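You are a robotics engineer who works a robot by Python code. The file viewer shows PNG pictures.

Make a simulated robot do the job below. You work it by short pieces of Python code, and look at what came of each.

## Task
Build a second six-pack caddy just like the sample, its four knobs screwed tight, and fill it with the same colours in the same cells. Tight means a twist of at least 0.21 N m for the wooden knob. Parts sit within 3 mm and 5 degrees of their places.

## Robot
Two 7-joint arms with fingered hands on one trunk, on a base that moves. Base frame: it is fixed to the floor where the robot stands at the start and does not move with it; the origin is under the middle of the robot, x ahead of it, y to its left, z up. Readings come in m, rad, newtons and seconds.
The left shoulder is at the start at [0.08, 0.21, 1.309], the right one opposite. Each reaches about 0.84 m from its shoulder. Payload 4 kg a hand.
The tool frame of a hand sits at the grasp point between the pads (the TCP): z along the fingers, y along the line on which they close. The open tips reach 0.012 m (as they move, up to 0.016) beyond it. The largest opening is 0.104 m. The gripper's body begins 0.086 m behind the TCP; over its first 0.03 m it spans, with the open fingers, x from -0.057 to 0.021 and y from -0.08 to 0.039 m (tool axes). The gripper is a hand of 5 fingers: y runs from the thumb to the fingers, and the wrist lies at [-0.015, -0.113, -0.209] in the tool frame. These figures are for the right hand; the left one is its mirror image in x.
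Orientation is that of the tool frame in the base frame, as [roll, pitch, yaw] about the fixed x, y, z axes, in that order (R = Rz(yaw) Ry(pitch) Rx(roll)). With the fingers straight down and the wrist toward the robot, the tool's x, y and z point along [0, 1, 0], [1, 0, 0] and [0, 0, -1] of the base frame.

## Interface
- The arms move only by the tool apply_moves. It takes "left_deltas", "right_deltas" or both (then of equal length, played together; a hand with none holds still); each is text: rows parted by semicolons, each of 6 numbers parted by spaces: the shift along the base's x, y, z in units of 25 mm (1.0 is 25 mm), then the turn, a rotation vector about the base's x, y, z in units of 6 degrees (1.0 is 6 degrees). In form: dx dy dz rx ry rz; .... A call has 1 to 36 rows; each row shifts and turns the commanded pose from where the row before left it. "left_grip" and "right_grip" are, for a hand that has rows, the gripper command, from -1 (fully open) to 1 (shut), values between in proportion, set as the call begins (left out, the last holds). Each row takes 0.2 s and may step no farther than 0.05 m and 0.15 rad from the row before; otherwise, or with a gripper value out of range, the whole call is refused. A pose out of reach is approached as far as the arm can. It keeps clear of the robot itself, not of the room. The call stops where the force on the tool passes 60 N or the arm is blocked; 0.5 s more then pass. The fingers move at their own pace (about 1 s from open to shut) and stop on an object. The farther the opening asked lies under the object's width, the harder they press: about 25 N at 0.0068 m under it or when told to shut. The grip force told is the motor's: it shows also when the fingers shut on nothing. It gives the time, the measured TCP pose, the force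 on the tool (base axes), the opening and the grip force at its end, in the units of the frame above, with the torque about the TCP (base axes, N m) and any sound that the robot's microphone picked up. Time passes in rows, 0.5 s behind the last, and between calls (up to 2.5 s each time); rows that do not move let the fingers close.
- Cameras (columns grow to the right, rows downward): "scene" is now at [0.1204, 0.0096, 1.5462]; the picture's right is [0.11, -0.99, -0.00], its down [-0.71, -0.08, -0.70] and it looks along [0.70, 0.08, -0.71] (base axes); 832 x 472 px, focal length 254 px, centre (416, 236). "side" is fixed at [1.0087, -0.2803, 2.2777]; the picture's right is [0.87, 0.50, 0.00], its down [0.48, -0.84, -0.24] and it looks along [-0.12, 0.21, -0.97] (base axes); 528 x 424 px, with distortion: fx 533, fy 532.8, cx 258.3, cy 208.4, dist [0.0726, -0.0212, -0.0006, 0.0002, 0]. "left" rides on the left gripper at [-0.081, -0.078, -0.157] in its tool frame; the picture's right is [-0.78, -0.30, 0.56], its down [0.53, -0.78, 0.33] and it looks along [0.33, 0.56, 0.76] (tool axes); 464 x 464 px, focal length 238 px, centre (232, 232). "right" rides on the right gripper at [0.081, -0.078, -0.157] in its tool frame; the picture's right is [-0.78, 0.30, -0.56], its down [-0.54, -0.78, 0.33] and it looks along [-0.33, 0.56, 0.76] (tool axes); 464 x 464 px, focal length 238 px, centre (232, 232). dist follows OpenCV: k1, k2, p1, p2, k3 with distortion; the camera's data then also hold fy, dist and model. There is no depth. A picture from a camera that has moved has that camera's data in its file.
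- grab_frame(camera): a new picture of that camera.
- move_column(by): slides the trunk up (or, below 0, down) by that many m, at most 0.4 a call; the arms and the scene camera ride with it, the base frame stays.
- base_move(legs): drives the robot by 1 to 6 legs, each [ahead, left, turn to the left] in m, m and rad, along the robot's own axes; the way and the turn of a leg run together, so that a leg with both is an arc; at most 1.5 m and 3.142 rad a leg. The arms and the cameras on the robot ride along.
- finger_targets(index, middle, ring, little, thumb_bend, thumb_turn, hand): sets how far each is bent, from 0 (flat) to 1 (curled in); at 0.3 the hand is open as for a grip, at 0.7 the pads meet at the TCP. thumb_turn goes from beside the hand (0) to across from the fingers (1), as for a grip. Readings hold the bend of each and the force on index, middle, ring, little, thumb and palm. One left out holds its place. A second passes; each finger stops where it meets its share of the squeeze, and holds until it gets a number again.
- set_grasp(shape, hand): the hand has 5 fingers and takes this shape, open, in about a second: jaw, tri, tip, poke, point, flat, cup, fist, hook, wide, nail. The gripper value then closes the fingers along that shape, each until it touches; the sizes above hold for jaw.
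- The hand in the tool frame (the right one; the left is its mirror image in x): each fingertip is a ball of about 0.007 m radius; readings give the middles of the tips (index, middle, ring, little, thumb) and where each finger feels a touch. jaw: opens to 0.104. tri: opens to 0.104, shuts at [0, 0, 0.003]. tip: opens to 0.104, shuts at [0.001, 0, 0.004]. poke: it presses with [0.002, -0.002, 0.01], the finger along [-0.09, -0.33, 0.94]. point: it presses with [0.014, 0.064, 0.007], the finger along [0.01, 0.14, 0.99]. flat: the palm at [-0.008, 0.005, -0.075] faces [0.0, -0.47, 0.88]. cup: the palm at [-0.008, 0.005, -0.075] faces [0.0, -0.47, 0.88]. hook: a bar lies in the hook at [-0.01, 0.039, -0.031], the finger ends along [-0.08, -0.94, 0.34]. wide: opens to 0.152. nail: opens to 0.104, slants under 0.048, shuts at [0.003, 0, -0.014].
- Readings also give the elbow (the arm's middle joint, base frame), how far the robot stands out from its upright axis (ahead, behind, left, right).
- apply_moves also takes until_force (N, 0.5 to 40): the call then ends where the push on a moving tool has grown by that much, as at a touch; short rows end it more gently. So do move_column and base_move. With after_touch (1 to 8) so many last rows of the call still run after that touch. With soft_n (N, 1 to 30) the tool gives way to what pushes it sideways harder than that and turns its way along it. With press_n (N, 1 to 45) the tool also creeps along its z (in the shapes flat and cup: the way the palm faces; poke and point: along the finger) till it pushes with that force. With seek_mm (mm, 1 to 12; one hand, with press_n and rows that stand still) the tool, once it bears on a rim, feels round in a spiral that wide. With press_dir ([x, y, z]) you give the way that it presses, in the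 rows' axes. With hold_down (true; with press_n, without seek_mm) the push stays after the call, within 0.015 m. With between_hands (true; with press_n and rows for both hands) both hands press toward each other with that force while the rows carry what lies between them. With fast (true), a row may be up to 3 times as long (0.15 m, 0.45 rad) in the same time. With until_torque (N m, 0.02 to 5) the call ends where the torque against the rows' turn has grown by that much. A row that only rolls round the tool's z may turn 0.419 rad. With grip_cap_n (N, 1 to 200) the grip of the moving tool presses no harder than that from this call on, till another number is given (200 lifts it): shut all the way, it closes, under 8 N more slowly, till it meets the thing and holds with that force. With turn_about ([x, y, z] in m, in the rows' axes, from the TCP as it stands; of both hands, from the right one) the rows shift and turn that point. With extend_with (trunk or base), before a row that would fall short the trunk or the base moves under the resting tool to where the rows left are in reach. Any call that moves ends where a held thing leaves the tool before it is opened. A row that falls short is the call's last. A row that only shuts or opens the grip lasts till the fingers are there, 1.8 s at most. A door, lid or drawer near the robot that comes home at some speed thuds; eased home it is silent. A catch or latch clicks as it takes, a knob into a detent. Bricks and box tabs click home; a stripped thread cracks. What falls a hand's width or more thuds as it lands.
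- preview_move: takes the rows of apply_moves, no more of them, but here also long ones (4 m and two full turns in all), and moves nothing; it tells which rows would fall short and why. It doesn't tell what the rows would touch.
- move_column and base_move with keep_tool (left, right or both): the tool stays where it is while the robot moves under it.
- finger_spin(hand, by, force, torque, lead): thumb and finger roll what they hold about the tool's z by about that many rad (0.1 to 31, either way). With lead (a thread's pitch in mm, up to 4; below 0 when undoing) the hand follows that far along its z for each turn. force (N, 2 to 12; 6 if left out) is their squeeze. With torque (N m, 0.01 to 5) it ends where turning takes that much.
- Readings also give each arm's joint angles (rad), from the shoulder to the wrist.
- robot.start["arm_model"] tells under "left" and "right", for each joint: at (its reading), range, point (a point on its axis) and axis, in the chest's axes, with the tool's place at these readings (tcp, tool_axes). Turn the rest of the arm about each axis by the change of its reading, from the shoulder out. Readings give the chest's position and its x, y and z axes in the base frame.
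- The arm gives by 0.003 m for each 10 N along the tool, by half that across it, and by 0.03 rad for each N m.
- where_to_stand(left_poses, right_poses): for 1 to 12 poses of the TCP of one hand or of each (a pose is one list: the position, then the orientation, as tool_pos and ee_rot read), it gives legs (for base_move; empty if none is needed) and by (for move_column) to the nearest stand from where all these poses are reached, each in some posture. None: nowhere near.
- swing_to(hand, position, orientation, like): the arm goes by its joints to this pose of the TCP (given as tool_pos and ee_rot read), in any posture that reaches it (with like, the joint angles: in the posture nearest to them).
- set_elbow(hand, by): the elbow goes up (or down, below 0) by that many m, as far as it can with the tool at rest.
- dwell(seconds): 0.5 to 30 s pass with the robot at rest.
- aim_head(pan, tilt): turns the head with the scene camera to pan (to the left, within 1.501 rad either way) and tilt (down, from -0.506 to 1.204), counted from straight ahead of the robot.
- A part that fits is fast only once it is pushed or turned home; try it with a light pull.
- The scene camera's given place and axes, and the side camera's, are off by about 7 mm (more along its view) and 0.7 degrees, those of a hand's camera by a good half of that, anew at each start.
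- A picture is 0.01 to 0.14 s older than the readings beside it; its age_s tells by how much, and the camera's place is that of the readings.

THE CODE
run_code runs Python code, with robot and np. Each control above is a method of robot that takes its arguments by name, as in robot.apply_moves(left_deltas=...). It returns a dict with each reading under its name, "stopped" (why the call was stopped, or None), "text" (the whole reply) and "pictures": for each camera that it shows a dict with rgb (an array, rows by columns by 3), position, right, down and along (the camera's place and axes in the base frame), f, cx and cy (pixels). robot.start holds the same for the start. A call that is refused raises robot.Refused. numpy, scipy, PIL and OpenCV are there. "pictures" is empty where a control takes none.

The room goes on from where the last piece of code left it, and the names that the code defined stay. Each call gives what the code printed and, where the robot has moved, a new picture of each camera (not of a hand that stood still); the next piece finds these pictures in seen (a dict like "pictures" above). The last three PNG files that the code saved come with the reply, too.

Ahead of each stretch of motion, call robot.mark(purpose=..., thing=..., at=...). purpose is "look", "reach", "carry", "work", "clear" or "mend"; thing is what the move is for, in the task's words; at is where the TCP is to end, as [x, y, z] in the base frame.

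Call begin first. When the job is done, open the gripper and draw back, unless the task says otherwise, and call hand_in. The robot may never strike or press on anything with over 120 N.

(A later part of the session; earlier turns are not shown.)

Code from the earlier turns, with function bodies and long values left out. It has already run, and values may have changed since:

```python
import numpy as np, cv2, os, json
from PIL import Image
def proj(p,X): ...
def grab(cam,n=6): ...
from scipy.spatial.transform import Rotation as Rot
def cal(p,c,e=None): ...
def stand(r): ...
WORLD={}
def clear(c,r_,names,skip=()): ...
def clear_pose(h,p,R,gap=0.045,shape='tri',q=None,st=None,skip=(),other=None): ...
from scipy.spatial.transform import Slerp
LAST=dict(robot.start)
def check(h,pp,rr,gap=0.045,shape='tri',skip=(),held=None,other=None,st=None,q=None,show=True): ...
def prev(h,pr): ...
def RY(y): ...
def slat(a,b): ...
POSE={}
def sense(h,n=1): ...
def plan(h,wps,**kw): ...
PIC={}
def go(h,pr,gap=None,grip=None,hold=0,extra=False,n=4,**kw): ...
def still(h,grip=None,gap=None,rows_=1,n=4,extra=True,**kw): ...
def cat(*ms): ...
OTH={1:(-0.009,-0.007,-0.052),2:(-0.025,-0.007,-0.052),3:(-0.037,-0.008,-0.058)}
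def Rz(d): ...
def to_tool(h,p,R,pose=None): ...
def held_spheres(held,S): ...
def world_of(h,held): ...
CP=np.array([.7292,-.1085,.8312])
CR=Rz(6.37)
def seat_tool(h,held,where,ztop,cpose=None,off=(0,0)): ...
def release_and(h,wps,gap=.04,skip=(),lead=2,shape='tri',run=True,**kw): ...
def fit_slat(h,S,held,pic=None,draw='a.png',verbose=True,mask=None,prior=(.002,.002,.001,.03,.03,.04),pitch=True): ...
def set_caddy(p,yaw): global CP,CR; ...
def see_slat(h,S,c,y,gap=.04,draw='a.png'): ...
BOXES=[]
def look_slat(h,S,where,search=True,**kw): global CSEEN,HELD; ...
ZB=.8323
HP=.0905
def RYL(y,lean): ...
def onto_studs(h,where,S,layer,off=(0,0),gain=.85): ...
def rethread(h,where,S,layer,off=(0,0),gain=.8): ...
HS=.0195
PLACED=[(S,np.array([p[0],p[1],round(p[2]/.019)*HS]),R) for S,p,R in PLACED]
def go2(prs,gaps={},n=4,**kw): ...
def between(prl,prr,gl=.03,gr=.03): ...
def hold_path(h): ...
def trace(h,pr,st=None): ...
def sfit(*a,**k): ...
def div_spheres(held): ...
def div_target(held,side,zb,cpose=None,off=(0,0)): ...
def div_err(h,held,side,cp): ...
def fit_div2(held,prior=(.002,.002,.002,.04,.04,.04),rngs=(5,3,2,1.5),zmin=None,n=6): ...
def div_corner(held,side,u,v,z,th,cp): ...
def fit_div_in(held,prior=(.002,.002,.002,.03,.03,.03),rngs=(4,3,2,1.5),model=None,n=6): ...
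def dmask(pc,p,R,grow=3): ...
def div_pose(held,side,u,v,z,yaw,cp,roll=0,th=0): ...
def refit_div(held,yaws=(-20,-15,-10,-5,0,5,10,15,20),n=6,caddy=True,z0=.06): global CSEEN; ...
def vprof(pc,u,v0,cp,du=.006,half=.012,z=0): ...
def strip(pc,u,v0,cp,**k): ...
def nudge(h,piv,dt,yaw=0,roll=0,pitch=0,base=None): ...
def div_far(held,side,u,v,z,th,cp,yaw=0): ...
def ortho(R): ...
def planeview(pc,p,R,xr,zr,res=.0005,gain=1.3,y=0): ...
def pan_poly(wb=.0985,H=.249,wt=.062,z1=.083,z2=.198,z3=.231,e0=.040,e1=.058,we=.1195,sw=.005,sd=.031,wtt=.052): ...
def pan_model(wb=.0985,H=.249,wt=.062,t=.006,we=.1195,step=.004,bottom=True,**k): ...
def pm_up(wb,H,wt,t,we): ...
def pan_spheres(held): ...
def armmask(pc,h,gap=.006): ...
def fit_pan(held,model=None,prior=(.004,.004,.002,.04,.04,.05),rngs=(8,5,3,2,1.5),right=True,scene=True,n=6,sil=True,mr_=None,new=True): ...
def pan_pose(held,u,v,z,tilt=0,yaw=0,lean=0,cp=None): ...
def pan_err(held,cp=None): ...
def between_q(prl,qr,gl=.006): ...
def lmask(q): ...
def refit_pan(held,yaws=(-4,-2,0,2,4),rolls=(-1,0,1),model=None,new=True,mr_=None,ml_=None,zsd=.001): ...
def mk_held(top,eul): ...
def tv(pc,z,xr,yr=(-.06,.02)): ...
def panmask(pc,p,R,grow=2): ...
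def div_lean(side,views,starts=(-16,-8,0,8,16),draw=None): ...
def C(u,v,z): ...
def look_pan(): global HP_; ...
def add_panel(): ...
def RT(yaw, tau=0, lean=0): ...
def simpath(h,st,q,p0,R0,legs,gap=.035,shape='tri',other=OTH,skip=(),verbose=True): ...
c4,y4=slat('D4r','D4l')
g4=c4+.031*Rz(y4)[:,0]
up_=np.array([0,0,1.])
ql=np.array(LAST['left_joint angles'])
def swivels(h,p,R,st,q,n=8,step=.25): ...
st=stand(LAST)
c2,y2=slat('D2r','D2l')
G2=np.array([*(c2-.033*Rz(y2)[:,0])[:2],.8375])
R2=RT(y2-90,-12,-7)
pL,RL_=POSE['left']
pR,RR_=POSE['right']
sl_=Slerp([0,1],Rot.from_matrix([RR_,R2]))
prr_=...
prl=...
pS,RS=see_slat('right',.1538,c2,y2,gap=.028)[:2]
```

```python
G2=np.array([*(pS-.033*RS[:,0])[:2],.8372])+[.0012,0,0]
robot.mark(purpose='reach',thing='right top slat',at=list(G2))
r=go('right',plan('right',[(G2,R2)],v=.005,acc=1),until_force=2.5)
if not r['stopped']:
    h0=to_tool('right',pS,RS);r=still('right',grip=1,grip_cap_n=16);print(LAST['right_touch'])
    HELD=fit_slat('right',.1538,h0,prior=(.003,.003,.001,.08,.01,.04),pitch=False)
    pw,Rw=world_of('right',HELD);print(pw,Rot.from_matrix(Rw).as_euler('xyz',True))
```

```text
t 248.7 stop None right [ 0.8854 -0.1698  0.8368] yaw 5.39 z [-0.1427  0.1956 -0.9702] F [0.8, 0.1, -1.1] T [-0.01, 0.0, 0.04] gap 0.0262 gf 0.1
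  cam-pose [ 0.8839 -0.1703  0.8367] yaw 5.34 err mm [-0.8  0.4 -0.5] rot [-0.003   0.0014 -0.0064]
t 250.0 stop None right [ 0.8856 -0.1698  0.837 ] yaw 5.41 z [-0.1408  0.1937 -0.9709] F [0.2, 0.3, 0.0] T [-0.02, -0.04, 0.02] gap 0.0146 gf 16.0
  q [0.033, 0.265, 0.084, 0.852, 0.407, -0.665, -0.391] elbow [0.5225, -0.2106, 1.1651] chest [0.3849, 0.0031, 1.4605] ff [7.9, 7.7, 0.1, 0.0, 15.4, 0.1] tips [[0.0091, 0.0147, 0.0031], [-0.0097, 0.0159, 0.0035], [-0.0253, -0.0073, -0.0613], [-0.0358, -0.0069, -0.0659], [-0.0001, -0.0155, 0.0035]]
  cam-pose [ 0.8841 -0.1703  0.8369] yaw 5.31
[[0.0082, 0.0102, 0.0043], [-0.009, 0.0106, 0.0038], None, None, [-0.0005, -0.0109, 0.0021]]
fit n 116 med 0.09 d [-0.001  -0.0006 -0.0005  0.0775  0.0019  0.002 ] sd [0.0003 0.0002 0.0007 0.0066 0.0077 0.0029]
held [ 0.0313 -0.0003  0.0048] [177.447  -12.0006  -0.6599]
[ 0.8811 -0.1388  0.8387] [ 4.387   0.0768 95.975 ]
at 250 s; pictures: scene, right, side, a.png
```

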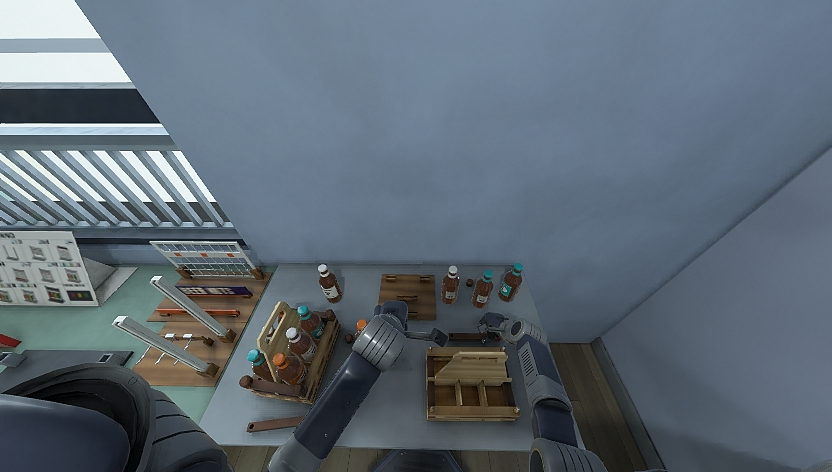

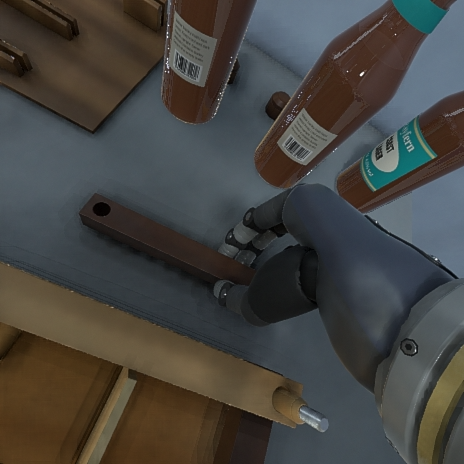

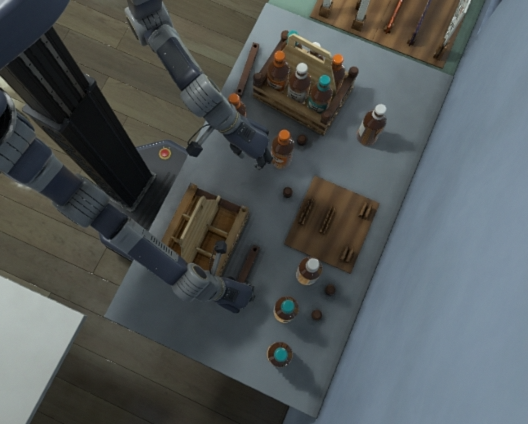

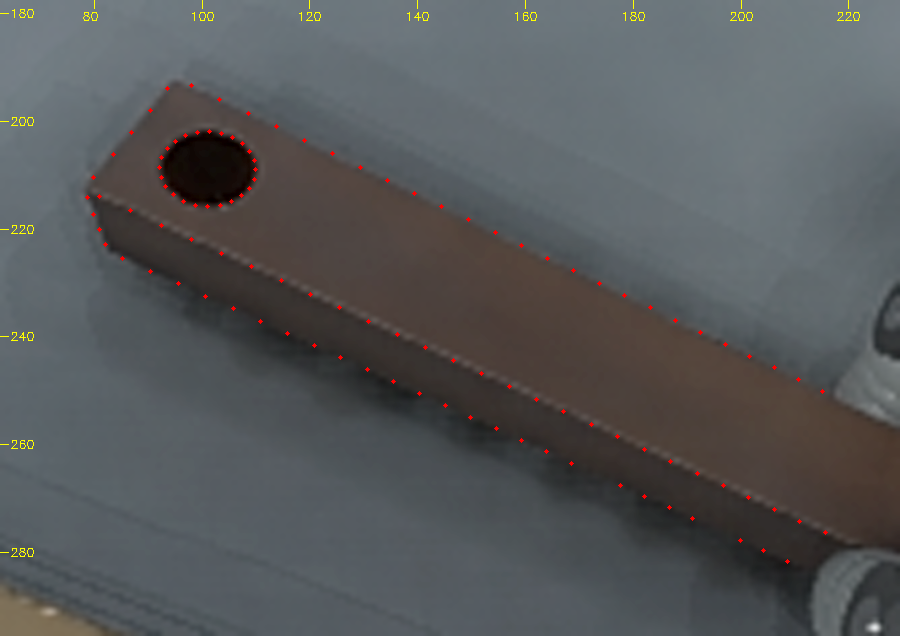

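```python
print(BOXES)
BOXES[:]=[(np.array([0,s*.034,.029]),np.eye(3),np.array([.066,.002,.035])) for s in(-1,1)]+[(np.array([0,0,(z0+z1)/2]),np.eye(3),np.array([.003,hw,(z1-z0)/2])) for hw,z0,z1 in((.0985,0,.095),(.09,.095,.145),(.076,.145,.195),(.0635,.195,.25),(.12,.04,.058))]
CSEEN=(CP.copy(),CR.copy())
p,R=POSE['right']
Hs=HELD
POSE_save=POSE['right'];POSE['right']=(p,RT(96,-12))
tp,tR=seat_tool('right',HELD,'right',HP+HS+.009,CSEEN);POSE['right']=POSE_save
print(tp,CR.T@(tp-CP),Rot.from_matrix(tR).as_euler('xyz',True))
sl_=Slerp([0,1],Rot.from_matrix([R,tR]))
wps=[(p+[.003,-.002,.05],R,.02),(C(.16,-.13,.125),sl_(.1).as_matrix()),(C(.115,-.175,.14),sl_(.62).as_matrix()),(C(.05,-.15,.137),tR),(tp+[0,0,.012],tR,.02),(tp,tR,.012)]
pr=plan('right',wps,v=.035,w=.12,blend=.015)
cl,_=check('right',*pr,gap=.016,held=held_spheres(HELD,.1538),other=OTH);between(hold_path('left'),pr,.028,.016);prev('right',pr)
```

```text
[]
[ 0.7755 -0.2162  0.9495] [ 0.0316 -0.1102  0.1172] [-177.2502  -11.9576 -175.2164]
rows 22 ikerr 0.000 marg 0.15 q_end [ 0.35  0.39 -0.11  1.05  0.55 -1.81 -1.81] [(0.003, 'pan1', 'held', 21), (0.006, 'Pfr', 'held', 22), (0.006, 'Pnr', 'held', 22), (0.006, 'pan0', 'held', 22)]
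between arms 0.176
every row is in reach
at 250 s; pictures: scene, side
```

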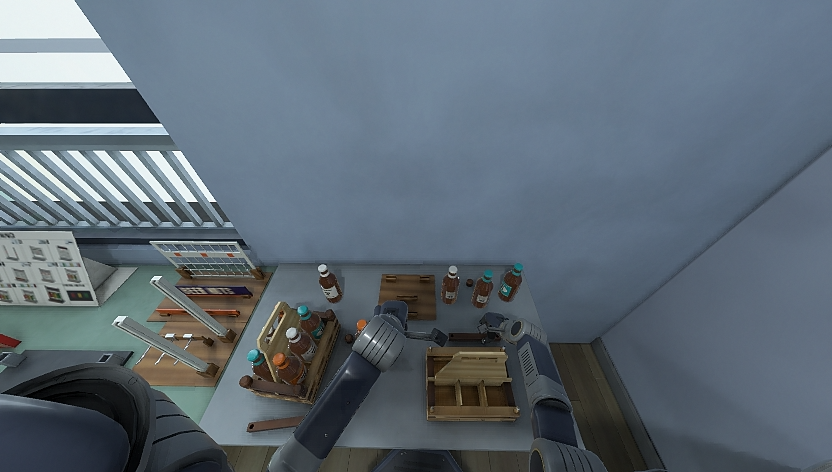

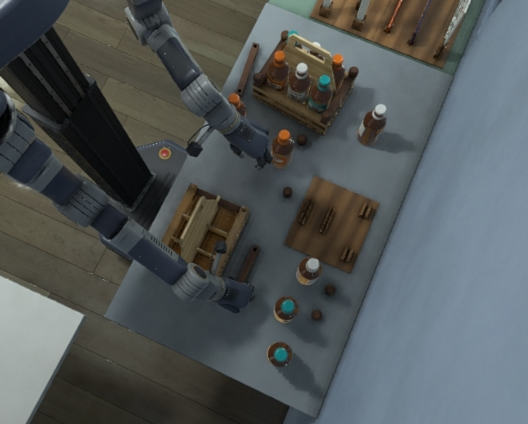

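```python
wps=wps[:-2]+[(tp+[0,-.001,.016],tR,.02),(tp+[0,-.001,.005],tR,.012)]
pr=plan('right',wps,v=.035,w=.12,blend=.015)
robot.mark(purpose='carry',thing='right top slat',at=[tp[0],tp[1],ZB+.077])
r=go('right',pr,extra=True)
e=look_slat('right',.1538,'right',z0=.06)
```

```text
t 255.1 stop None right [ 0.7748 -0.2174  0.9544] yaw 95.71 z [-0.2117 -0.0696 -0.9749] F [0.6, 0.2, 0.0] T [0.0, -0.04, -0.03] gap 0.0147 gf 15.8
  q [0.356, 0.384, -0.119, 1.077, 0.553, -1.833, -1.799] elbow [0.553, -0.2391, 1.1722] chest [0.385, 0.0028, 1.4605] ff [8.5, 7.8, 0.0, 0.1, 16.2, 0.1] tips [[0.0079, 0.014, 0.0039], [-0.0075, 0.0147, 0.0036], [-0.0258, -0.004, -0.066], [-0.0368, -0.0055, -0.0708], [-0.0001, -0.0155, 0.0035]]
  cam-pose [ 0.7751 -0.2173  0.954 ] yaw 95.74 err mm [-0.4 -0.1 -0.5] rot [-0.0023  0.0082  0.0064]
held [ 0.0313 -0.0011  0.0052] [177.3925 -12.858   -1.5577]
[(144, [-1.3, 0.3, 0.2]), (144, [-1.2, 0.2, 0.4]), (144, [-1.2, 0.1, 0.4]), (143, [-1.2, 0.2, 0.5]), (143, [-1.1, -0.1, 0.7])]
caddy [ 0.7312 -0.1097  0.8326] [-0.0141 -0.0077  5.9464] score 144
hole bottoms vs posts (u,v,height over base) mm [array([  0.9,  -0.6, 104. ]), array([  1. ,  -4.2, 103.2])] roll [-0.17  0.34]
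at 255 s; pictures: scene, right, side, a.png, b.png
```

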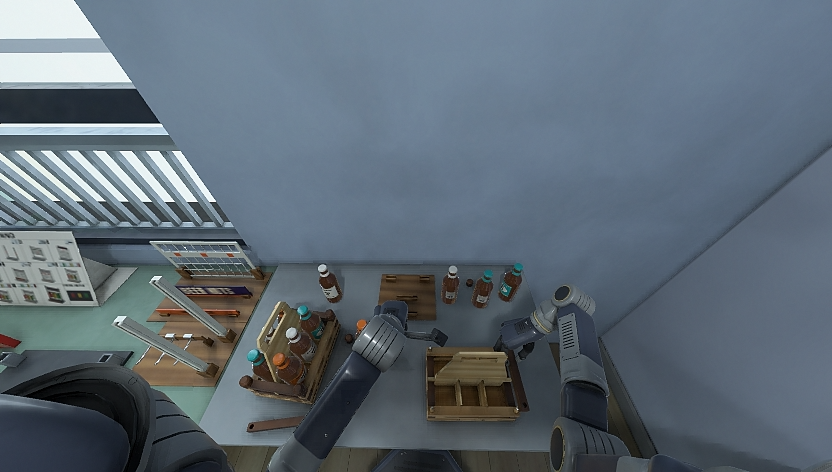

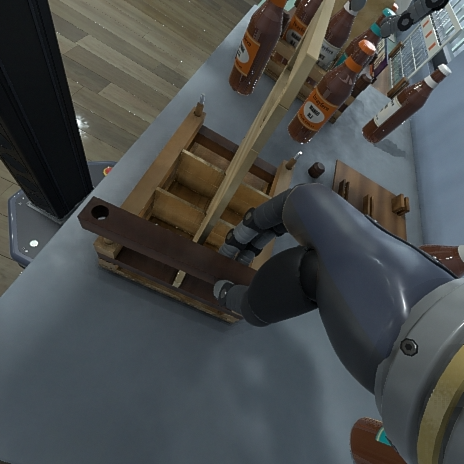

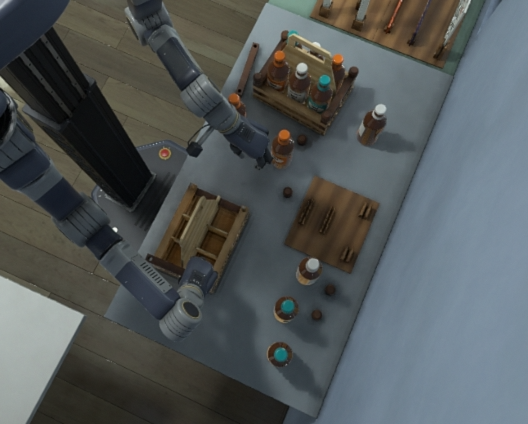

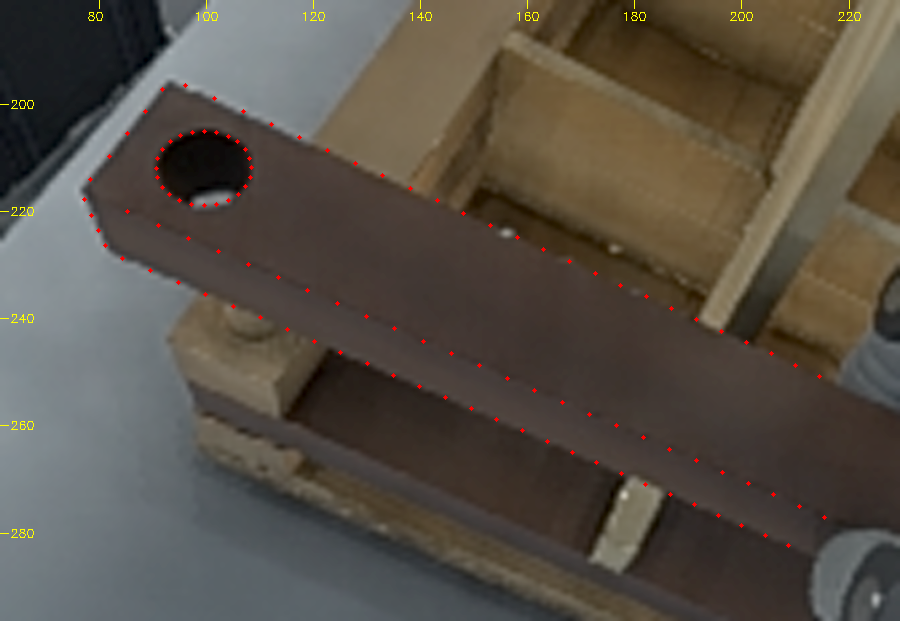

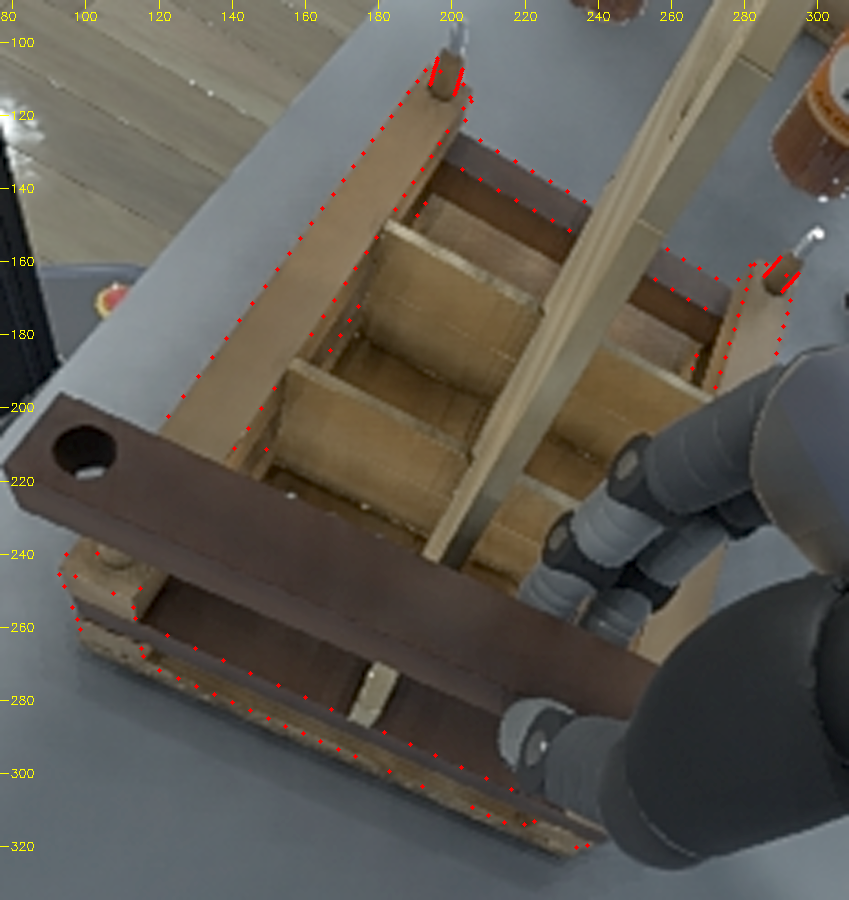

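```python
robot.mark(purpose='carry',thing='right top slat',at=[.7745,-.2155,ZB+.077])
ok=onto_studs('right','right',.1538,3);print(ok,LAST['right_finger forces'])
```

```text
t 256.8 stop None right [ 0.7755 -0.2158  0.9325] yaw 94.08 z [-0.2137 -0.0616 -0.975 ] F [-0.3, 0.3, -0.5] T [-0.01, -0.01, 0.0] gap 0.0154 gf 16.0
  cam-pose [ 0.7743 -0.2152  0.9343] yaw 94.10 err mm [0.  0.7 1.6] rot [ 0.0028 -0.0027 -0.0055]
held [ 0.0316 -0.001   0.0055] [177.3677 -13.2006  -1.0152]
caddy [ 0.7307 -0.1096  0.8332] [-0.023  -0.0175  5.8457] score 134
hole bottoms vs posts (u,v,height over base) mm [array([ 0.9, -0.5, 83.9]), array([ 0.9,  1.5, 82.5])] roll [-0.05  0.54]
True [8.4, 7.1, 0.0, 0.0, 15.4, 0.0]
at 257 s; pictures: scene, right, side, a.png, b.png
```

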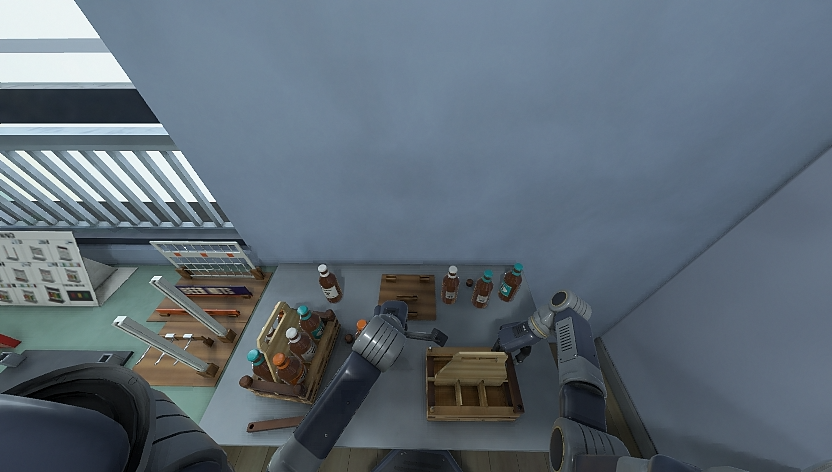

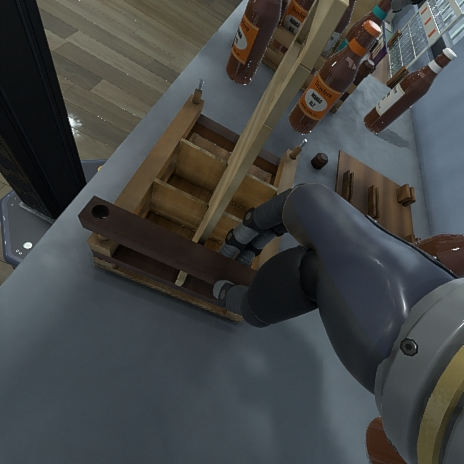

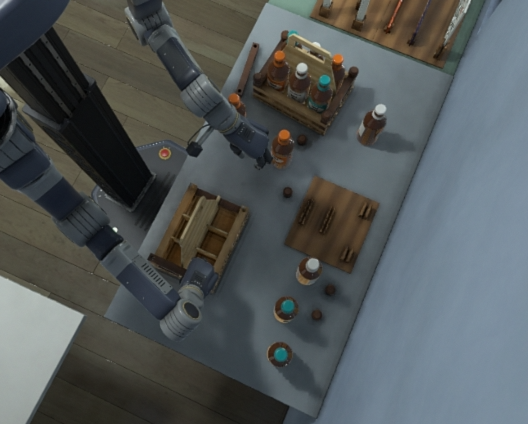

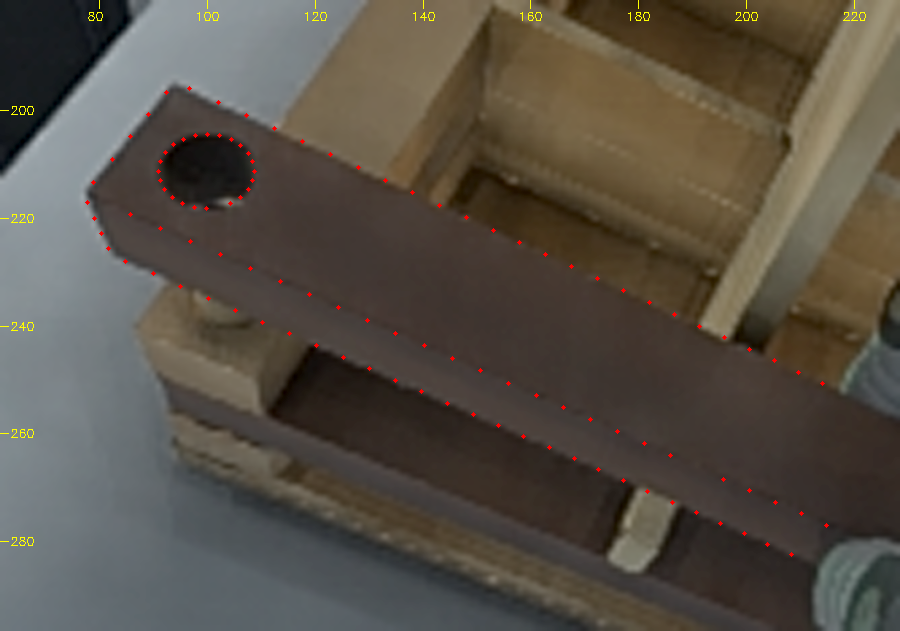

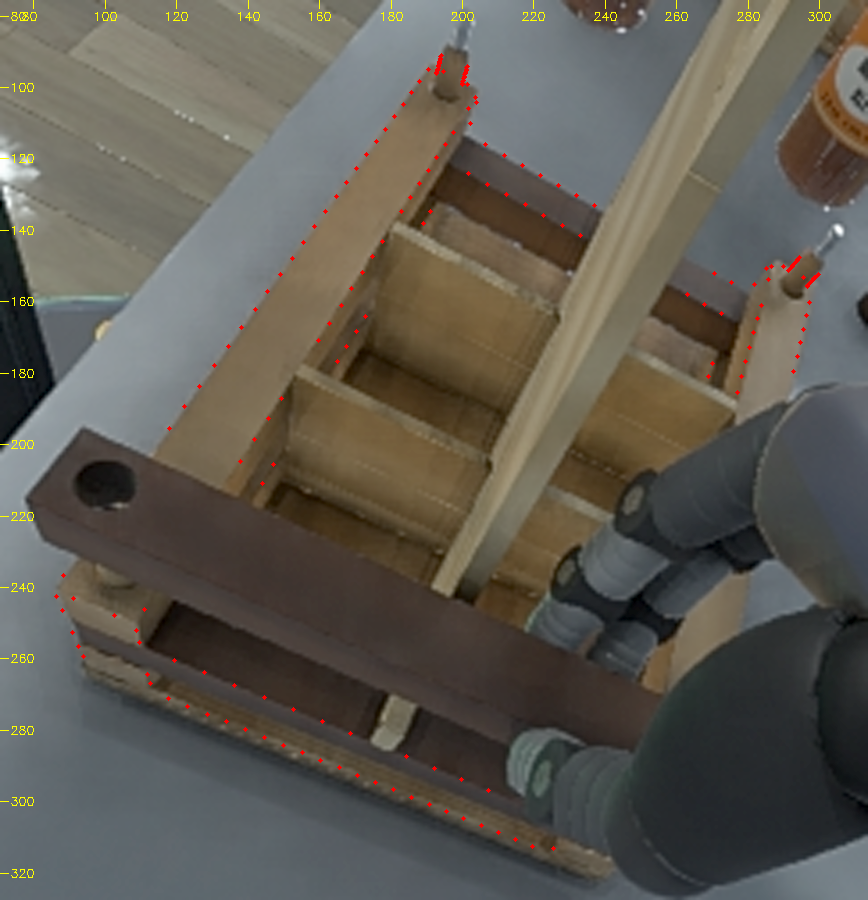

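```python
robot.mark(purpose='carry',thing='right top slat',at=[.7740,-.2155,ZB+.077])
ok=rethread('right','right',.1538,3);print(ok,LAST['right_finger forces'])
```

```text
hole bottoms vs posts (u,v,height over base) mm [array([ 0.9, -0.5, 83.9]), array([ 0.9,  1.5, 82.5])] roll [-0.05  0.54]
t 259.5 stop stopped in row 10 (right hand): the force on the tool changed by as much as was asked; the commanded pose now lies on the row's line, as far along as the tool got right [ 0.7749 -0.2145  0.9081] yaw 95.03 z [-0.2223 -0.0668 -0.9727] F [-0.6, 0.8, -0.3] T [0.02, -0.01, 0.01] gap 0.0155 gf 16.0
  cam-pose [ 0.7737 -0.2141  0.9088] yaw 95.00 err mm [-0.   1.3  3.5] rot [0.0027 0.0009 0.0024]
held [ 0.0316 -0.0012  0.0055] [177.5872 -13.0876  -1.0465]
caddy [ 0.7301 -0.1086  0.8331] [-0.0106 -0.0138  5.8815] score 136
hole bottoms vs posts (u,v,height over base) mm [array([ 0.5,  0.1, 57.9]), array([ 0.5, -0.3, 58.4])] roll [ 0.05 -0.15]
True [8.7, 7.4, 0.1, 0.1, 15.3, 0.0]
at 259 s; pictures: scene, right, side, a.png, b.png
```

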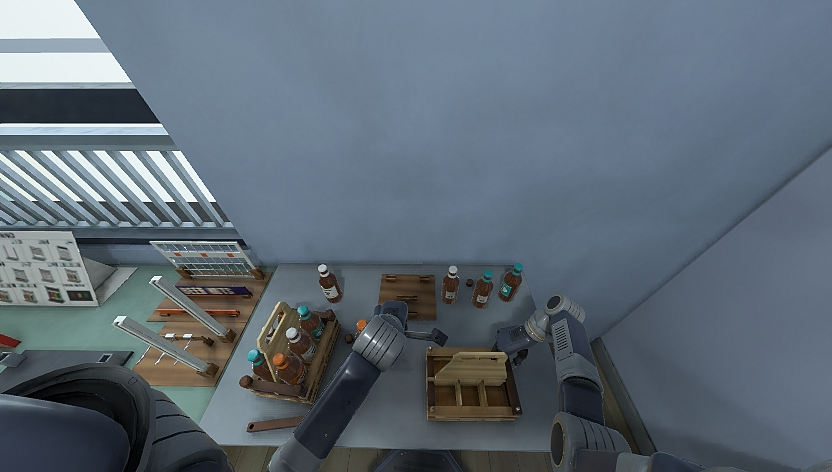

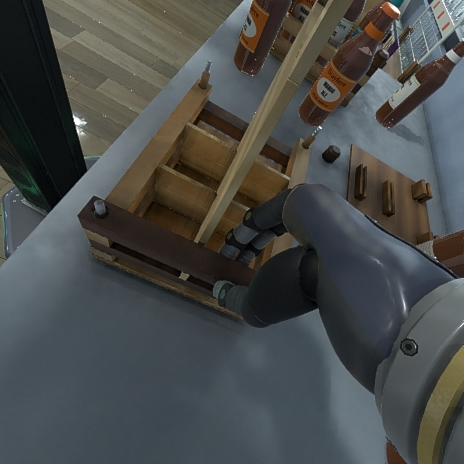

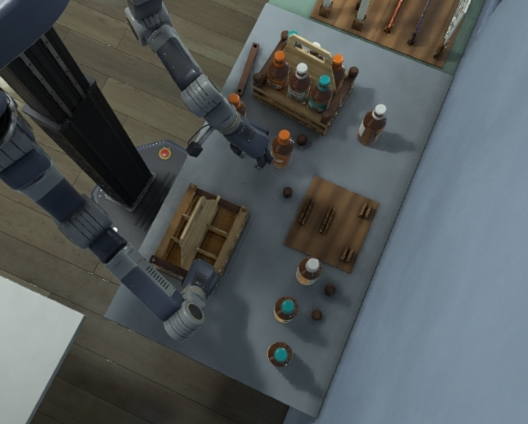

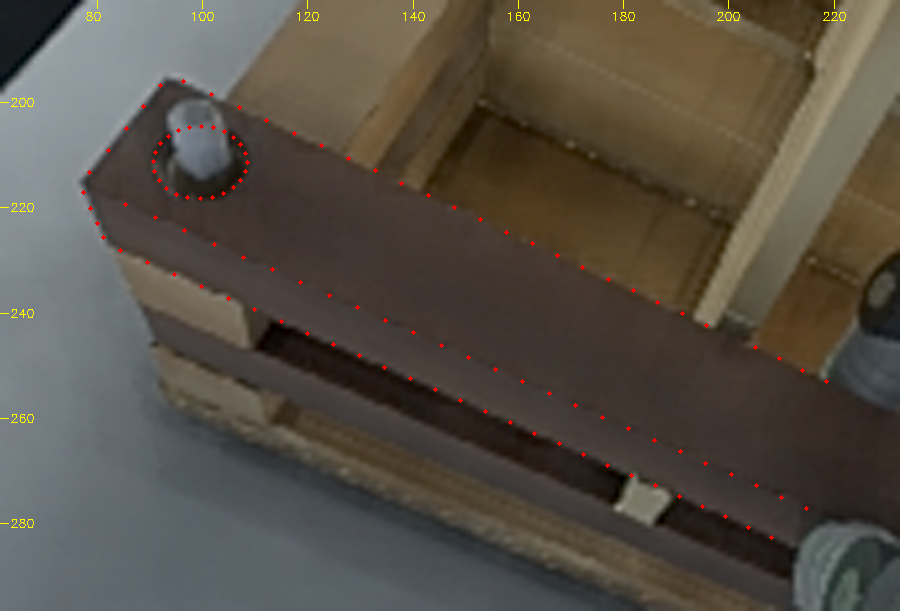

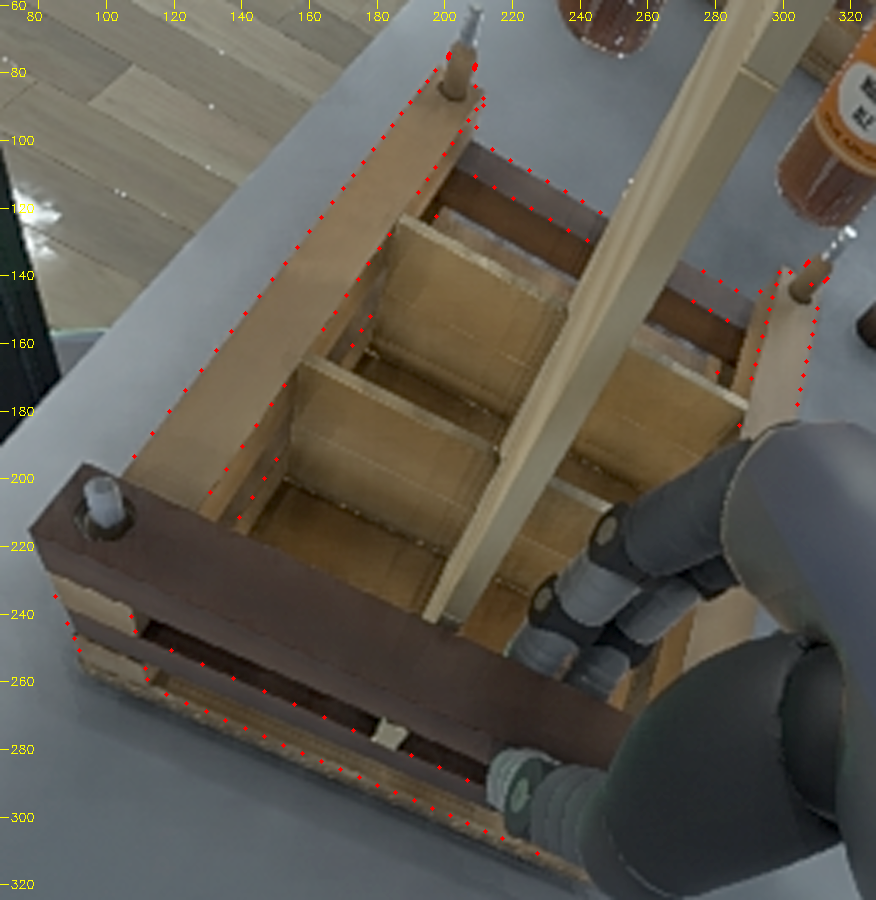

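```python
set_caddy(np.array([.7312,-.1094,.8323]),5.9);add_panel();CSEEN=(CP.copy(),CR.copy())
PLACED.append((.1538,np.array([0,-.11,4*HS]),np.eye(3)));WORLD['sl6']=('box',C(0,-.11,3.5*HS),np.radians(5.9),np.array([.087,.01,.00975]))
PIC['left']=sense('left',8);PIC['right']=sense('right',8);PIC['scene']=grab('scene',10);PIC['side']=grab('side',8)
K0={'K1':[.869,.126],'K2':[.828,.285],'K3':[1.102,-.054],'K4':[1.102,-.130]}
tiles=[]
for k,xy in K0.items():
    row=[]
    for cam in('left','right','scene','side'):
        pc=cal(PIC[cam],cam);X_=np.array([*xy,.83]);uv=proj(pc,X_[None])[0];d=(X_-pc['position'])@pc['along'];hw=pc['f']*.035/max(d,.05)
        M_=np.array([[2*hw/220,0,uv[0]-hw],[0,2*hw/220,uv[1]-hw]]);im=cv2.warpAffine(pc['rgb'],M_,(220,220),flags=cv2.INTER_CUBIC|cv2.WARP_INVERSE_MAP);im=(255*(im/255.)**(1/1.5)).astype(np.uint8)
        cv2.circle(im,(110,110),2,(255,0,0),-1);row.append(im)
    tiles.append(np.hstack(row))
Image.fromarray(np.vstack(tiles)).save('a.png')
print(WORLD['W1'][2])
```

```text
[[0.03   0.    ]
 [0.03   0.112 ]
 [0.0145 0.15  ]
 [0.0145 0.184 ]
 [0.     0.184 ]]
at 259 s; pictures: a.png
```

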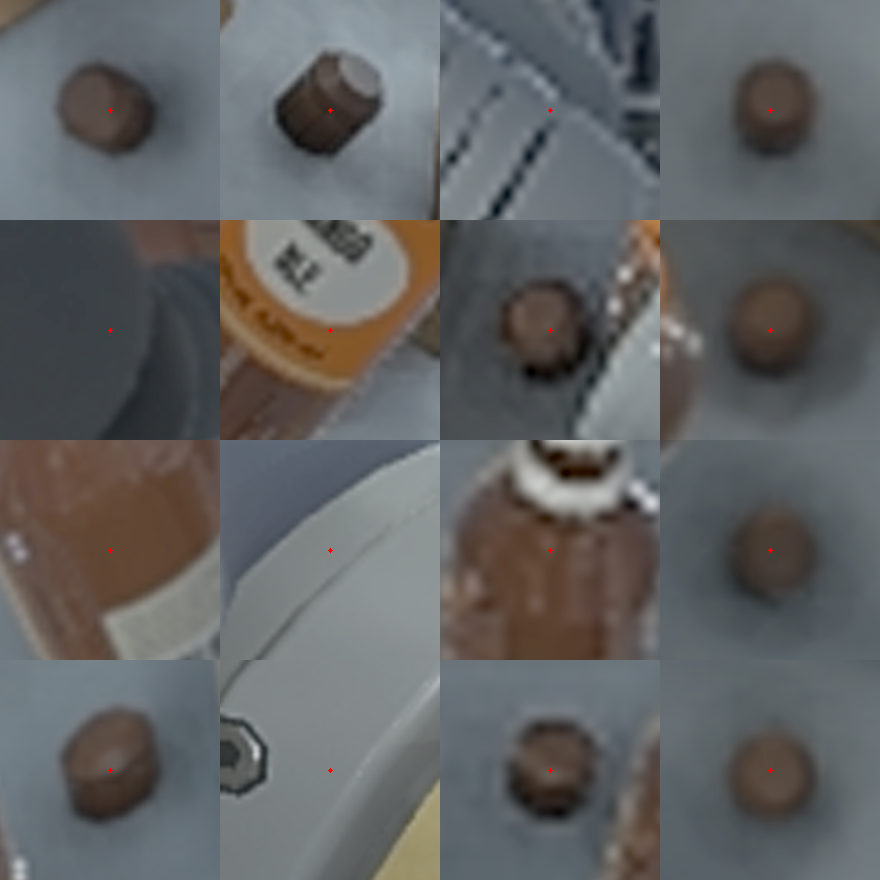

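```python
def rev_model(prof,n=24,m=4,mr=2):
    prof=np.array(prof,float);a=np.arange(n+1)*2*np.pi/n;ms=[]
    def V(j,i): return np.array([prof[j,0]*np.cos(a[i]),prof[j,0]*np.sin(a[i]),prof[j,1]])
    def N(j,i):
        if j<0: return np.array([0,0,-1.])
        if j>=len(prof)-1: return np.array([0,0,1.])
        d=prof[j+1]-prof[j];am=(i+.5)*2*np.pi/n;v=np.array([d[1]*np.cos(am),d[1]*np.sin(am),-d[0]]);return v/np.linalg.norm(v)
    def E(p,q,n1,n2,k):
        tt=(np.arange(k)+.5)/k;d=q-p;ms.append([p+tt[:,None]*d,np.tile(d/np.linalg.norm(d),(k,1)),np.tile(n1,(k,1)),np.tile(n2,(k,1))])
    for i in range(n):
        for j in range(len(prof)):
            E(V(j,i),V(j,i+1),N(j-1,i),N(j,i),mr)
            if j<len(prof)-1: E(V(j,i),V(j+1,i),N(j,i-1),N(j,i),m[j] if hasattr(m,'__len__') else m)
    return cat(*ms)
def knob_model(r=.013,h1=.019,h=.024,rt=.009): return rev_model([(r,0),(r,h1),(rt,h)],m=(10,3))
pl=cal(PIC['left'],'left');prr=cal(PIC['right'],'right');ps=cal(PIC['side'],'side');Sc=cal(PIC['scene'],'scene')
p,R,par=sfit([(pl,None),(prr,None),(ps,None)],knob_model,np.array([.869,.126,.82]),np.eye(3),prior=(.003,.003,.001,.0001,.0001,.0001),rngs=(3,2,1.5),par0=(.013,.019,.024,.009),parsd=(.002,.003,.003,.002),draw=['a.png','b.png',None]);print(p,par)
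```

```text
fit n 179 med 0.17 d [ 0.0002  0.001   0.0009 -0.     -0.      0.      0.0132  0.0189  0.0238  0.0076] sd [0.0002 0.0002 0.0004 0.0001 0.0001 0.0001 0.0001 0.0008 0.001  0.0016]
[0.8692 0.127  0.8209] [0.0132 0.0189 0.0238 0.0076]
at 259 s; pictures: a.png, b.png
```

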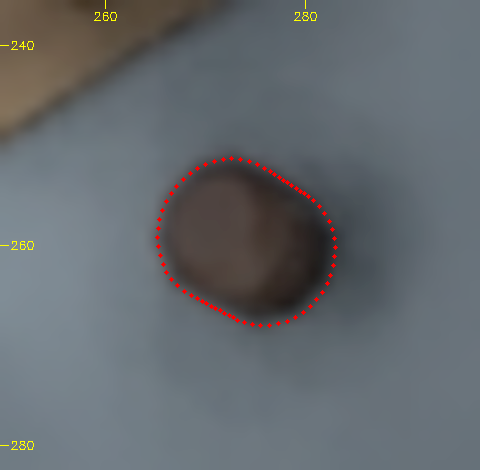

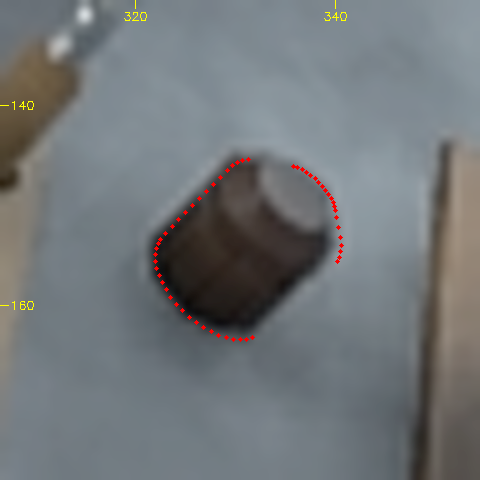

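```python
KN=knob_model(.013,.019,.024,.0085)
KP={}
for k,cams in dict(K1=('left','right','side'),K2=('scene','side'),K3=('side',),K4=('left','scene','side')).items():
    p,R,_=sfit([(cal(PIC[c_],c_),None) for c_ in cams],KN,np.array([*K0[k],.8203]),np.eye(3),prior=(.003,.003,.0005,.0001,.0001,.0001),rngs=(3,2,1.5),verbose=False);KP[k]=p;print(k,p)
OTIP={1:(-0.009,-0.005,-0.055),2:(-0.025,-0.005,-0.058),3:(-0.037,-0.007,-0.063)}
def wrist_sph(h,p,R):
    W=np.array([-0.015 if h=='right' else .015,-0.113,-0.209]);return p+R@W
for k in('K2','K3','K4'):
    for h in('left','right'):
        out=[]
        for yaw in range(-150,151,10):
            p=np.array([*KP[k][:2],.8335]);R=RY(yaw);cl=clear_pose(h,p,R,.034,'tip',None,None,(),OTIP)+clear(wrist_sph(h,p,R)[None],np.array([.05]),['wrist']);c_=min(cl)
            if c_[0]>-.004: out.append((yaw,c_))
        print(k,h,out)
```

```text
K1 [0.8693 0.1271 0.8205]
K2 [0.8279 0.2849 0.8203]
K3 [ 1.1034 -0.0559  0.8203]
K4 [ 1.1034 -0.1308  0.8202]
K2 left []
K2 right []
K3 left [(-90, (0.013, 'wall', 'wrist')), (-80, (0.018, 'W1', 'th')), (-70, (0.015, 'W1', 'th')), (-60, (0.01, 'W1', 'cam')), (-50, (0.006, 'W1', 'camarm')), (-40, (-0.001, 'W1', 'camarm'))]
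K3 right [(70, (0.005, 'T1', 'wrist')), (80, (0.005, 'T1', 'camarm'))]
K4 left []
K4 right [(90, (0.009, 'T2', 'wrist')), (100, (0.011, 'T2', 'camarm'))]
at 259 s; pictures: none, as the robot has not moved
```

```python
def hand_cl(h,p,R,gap=.034,shape='tip',other=None,skip=()):
    return sorted(clear_pose(h,p,R,gap,shape,None,None,skip,other or OTIP)+clear(wrist_sph(h,p,R)[None],np.array([.05]),['wrist'],skip))
p=np.array([*KP['K2'][:2],.8335])
for h in('left','right'):
    print(h,[(yaw,hand_cl(h,p,RY(yaw))[0]) for yaw in range(-180,180,15)])
res=[]
for h in('left','right'):
  for yaw in range(-130,131,10):
    for tau in(-24,-16,-8,0,8,16,24):
        for lean in(-16,-8,0,8,16):
            c_=hand_cl(h,p,RT(yaw,tau,lean))[0]
            if c_[0]>.003: res.append((np.hypot(tau,lean).round(),-c_[0],h,yaw,tau,lean,c_))
for r_ in sorted(res)[:25]: print(r_)
```

```text
left [(-180, (-0.009, 'O2', 'palm')), (-165, (-0.01, 'O2', 'f3')), (-150, (-0.007, 'O2', 'f3')), (-135, (-0.021, 'sb20', 'cam')), (-120, (-0.016, 'sb20', 'camarm')), (-105, (-0.02, 'sb10', 'cam')), (-90, (-0.025, 'sb20', 'j7')), (-75, (-0.032, 'sb20', 'j7')), (-60, (-0.02, 'samplepan', 'wrist')), (-45, (-0.022, 'sb10', 'wrist')), (-30, (-0.012, 'sb10', 'wrist')), (-15, (-0.005, 'sample', 'palm')), (0, (-0.008, 'sample', 'palm')), (15, (-0.012, 'sample', 'palm')), (30, (-0.013, 'sample', 'palm')), (45, (-0.011, 'sample', 'f3')), (60, (-0.016, 'O2', 'j7')), (75, (-0.038, 'O2', 'j7')), (90, (-0.039, 'O2', 'j7')), (105, (-0.023, 'O2', 'j7')), (120, (-0.014, 'O2', 'palm')), (135, (-0.01, 'O2', 'palm')), (150, (-0.007, 'O2', 'palm')), (165, (-0.006, 'O2', 'palm'))]
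right [(-180, (-0.008, 'sample', 'palm')), (-165, (-0.005, 'sample', 'palm')), (-150, (-0.008, 'sample', 'palm')), (-135, (-0.01, 'sample', 'palm')), (-120, (-0.011, 'sample', 'palm')), (-105, (-0.029, 'sb20', 'j7')), (-90, (-0.032, 'sb20', 'j7')), (-75, (-0.02, 'samplepan', 'wrist')), (-60, (-0.022, 'sb10', 'wrist')), (-45, (-0.021, 'sb20', 'cam')), (-30, (-0.01, 'sb20', 'cam')), (-15, (-0.02, 'sb10', 'cam')), (0, (-0.011, 'sb10', 'cam')), (15, (-0.011, 'O2', 'palm')), (30, (-0.015, 'O2', 'palm')), (45, (-0.026, 'O2', 'j7')), (60, (-0.04, 'O2', 'j7')), (75, (-0.033, 'O2', 'j7')), (90, (-0.014, 'O2', 'camarm')), (105, (-0.007, 'O2', 'camarm')), (120, (-0.007, 'sample', 'f3')), (135, (-0.011, 'sample', 'f3')), (150, (-0.013, 'sample', 'palm')), (165, (-0.012, 'sample', 'palm'))]
(np.float64(8.0), -0.009, 'left', -20, -8, 0, (0.009, 'sample', 'palm'))
(np.float64(8.0), -0.007, 'left', -10, -8, 0, (0.007, 'sample', 'palm'))
(np.float64(8.0), -0.004, 'left', -30, -8, 0, (0.004, 'sample', 'palm'))
(np.float64(11.0), -0.013, 'left', -30, -8, -8, (0.013, 'sample', 'palm'))
(np.float64(11.0), -0.013, 'left', -20, -8, -8, (0.013, 'sample', 'palm'))
(np.float64(11.0), -0.01, 'left', -40, -8, -8, (0.01, 'sample', 'palm'))
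(np.float64(11.0), -0.009, 'left', -10, -8, -8, (0.009, 'sample', 'palm'))
(np.float64(11.0), -0.006, 'left', -50, -8, -8, (0.006, 'O2', 'f0'))
(np.float64(11.0), -0.005, 'left', -10, -8, 8, (0.005, 'sample', 'palm'))
(np.float64(16.0), -0.01, 'left', -50, 0, -16, (0.01, 'sample', 'palm'))
(np.float64(16.0), -0.009, 'left', -40, 0, -16, (0.009, 'sample', 'palm'))
(np.float64(16.0), -0.008, 'left', -60, 0, -16, (0.008, 'O2', 'f0'))
(np.float64(16.0), -0.007, 'left', -30, 0, -16, (0.007, 'sample', 'palm'))
(np.float64(16.0), -0.006, 'right', 120, 0, 16, (0.006, 'O2', 'th'))
(np.float64(16.0), -0.005, 'left', -30, -16, 0, (0.005, 'O2', 'palm'))
(np.float64(16.0), -0.005, 'left', -20, -16, 0, (0.005, 'O2', 'palm'))
(np.float64(16.0), -0.005, 'right', 20, 0, -16, (0.005, 'O2', 'j7'))
(np.float64(16.0), -0.005, 'right', 130, 0, 16, (0.005, 'sample', 'f3'))
(np.float64(18.0), -0.015, 'left', -20, -8, -16, (0.015, 'O2', 'th'))
(np.float64(18.0), -0.014, 'left', -30, -8, -16, (0.014, 'O2', 'th'))
(np.float64(18.0), -0.011, 'left', -40, -8, -16, (0.011, 'O2', 'palm'))
(np.float64(18.0), -0.01, 'right', 110, -8, 16, (0.01, 'O2', 'th'))
(np.float64(18.0), -0.007, 'left', -20, -16, 8, (0.007, 'O2', 'palm'))
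(np.float64(18.0), -0.006, 'left', -70, 8, -16, (0.006, 'sample', 'palm'))
(np.float64(18.0), -0.005, 'left', -50, -8, -16, (0.005, 'O2', 'f0'))
at 259 s; pictures: none, as the robot has not moved
```

```python
Sp=np.array([.753,.426,.8323]);Sy=-.015
def add_sample(Sp,Sy):
    R=Rot.from_euler('z',Sy).as_matrix()
    WORLD['sample']=('box',Sp+[0,0,.023],Sy,np.array([.121,.088,.036]))
    for i,s in enumerate((-1,1)):
        WORLD['sam_s%d'%i]=('box',Sp+R@[s*.11,0,.068],Sy,np.array([.0105,.088,.0105]))
        for j,t in enumerate((-1,1)): WORLD['sam_k%d%d'%(i,j)]=('rev',Sp+R@[s*.11,t*.0769,.078],np.array([[.013,0],[.013,.019],[.0085,.024],[0,.024]]))
    WORLD['samplepan']=('box',Sp+[0,0,.125],Sy,np.array([.0635,.004,.125]));WORLD['samplepan2']=('box',Sp+[0,0,.085],Sy,np.array([.092,.004,.085]))
Rs_=Rot.from_euler('z',Sy).as_matrix();obs=[]
tiles=[]
for i,s in enumerate((-1,1)):
    for t in(-1,1):
        k0=Sp+Rs_@[s*.11,t*.0769,.078];row=[]
        for cam in('left','right','scene','side'):
            pc=cal(PIC[cam],cam);X_=k0+[0,0,.012];uv=proj(pc,X_[None])[0];d=(X_-pc['position'])@pc['along'];hw=pc['f']*.035/max(d,.05)
            M_=np.array([[2*hw/220,0,uv[0]-hw],[0,2*hw/220,uv[1]-hw]]);im=cv2.warpAffine(pc['rgb'],M_,(220,220),flags=cv2.INTER_CUBIC|cv2.WARP_INVERSE_MAP);im=(255*(im/255.)**(1/1.5)).astype(np.uint8);cv2.circle(im,(110,110),2,(255,0,0),-1);row.append(im)
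        tiles.append(np.hstack(row))
Image.fromarray(np.vstack(tiles)).save('a.png')
add_sample(Sp,Sy)
p=np.array([*KP['K2'][:2],.8335]);res=[]
for h in('left',):
  for yaw in range(-60,31,5):
    for tau in(-12,-8,-4,0):
        for lean in(-8,-4,0,4):
            c_=hand_cl(h,p,RT(yaw,tau,lean))[0]
            if c_[0]>.003: res.append((float(np.hypot(tau,lean).round()),-c_[0],h,yaw,tau,lean,c_))
for r_ in sorted(res)[:22]: print(r_)
```

```text
(4.0, -0.007, 'left', -25, -4, 0, (0.007, 'sam_k10', 'palm'))
(4.0, -0.006, 'left', -20, -4, 0, (0.006, 'sam_k10', 'palm'))
(4.0, -0.004, 'left', -15, -4, 0, (0.004, 'sam_k10', 'palm'))
(6.0, -0.007, 'left', -30, -4, -4, (0.007, 'sb10', 'wrist'))
(6.0, -0.007, 'left', -25, -4, -4, (0.007, 'sam_k10', 'palm'))
(6.0, -0.007, 'left', 25, -4, 4, (0.007, 'O2', 'palm'))
(6.0, -0.006, 'left', -20, -4, -4, (0.006, 'sam_k10', 'palm'))
(6.0, -0.005, 'left', -20, -4, 4, (0.005, 'sam_k10', 'palm'))
(6.0, -0.005, 'left', -15, -4, -4, (0.005, 'sam_k10', 'palm'))
(6.0, -0.005, 'left', 20, -4, 4, (0.005, 'sam_s1', 'f3'))
(6.0, -0.004, 'left', -15, -4, 4, (0.004, 'sam_k10', 'palm'))
(8.0, -0.013, 'left', -25, -8, 0, (0.013, 'sam_k10', 'palm'))
(8.0, -0.012, 'left', -30, -8, 0, (0.012, 'sb10', 'wrist'))
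(8.0, -0.012, 'left', -20, -8, 0, (0.012, 'sam_k10', 'palm'))
(8.0, -0.01, 'left', -15, -8, 0, (0.01, 'sam_k10', 'palm'))
(8.0, -0.008, 'left', -10, -8, 0, (0.008, 'sam_k10', 'palm'))
(8.0, -0.007, 'left', -5, -8, 0, (0.007, 'sam_k10', 'palm'))
(8.0, -0.006, 'left', 0, -8, 0, (0.006, 'sam_k10', 'palm'))
(8.0, -0.005, 'left', 5, -8, 0, (0.005, 'sam_k10', 'f3'))
(8.0, -0.004, 'left', 10, -8, 0, (0.004, 'sam_k10', 'f3'))
(9.0, -0.016, 'left', -30, -8, -4, (0.016, 'O2', 'palm'))
(9.0, -0.014, 'left', -25, -8, -4, (0.014, 'sam_k10', 'palm'))
at 259 s; pictures: a.png
```

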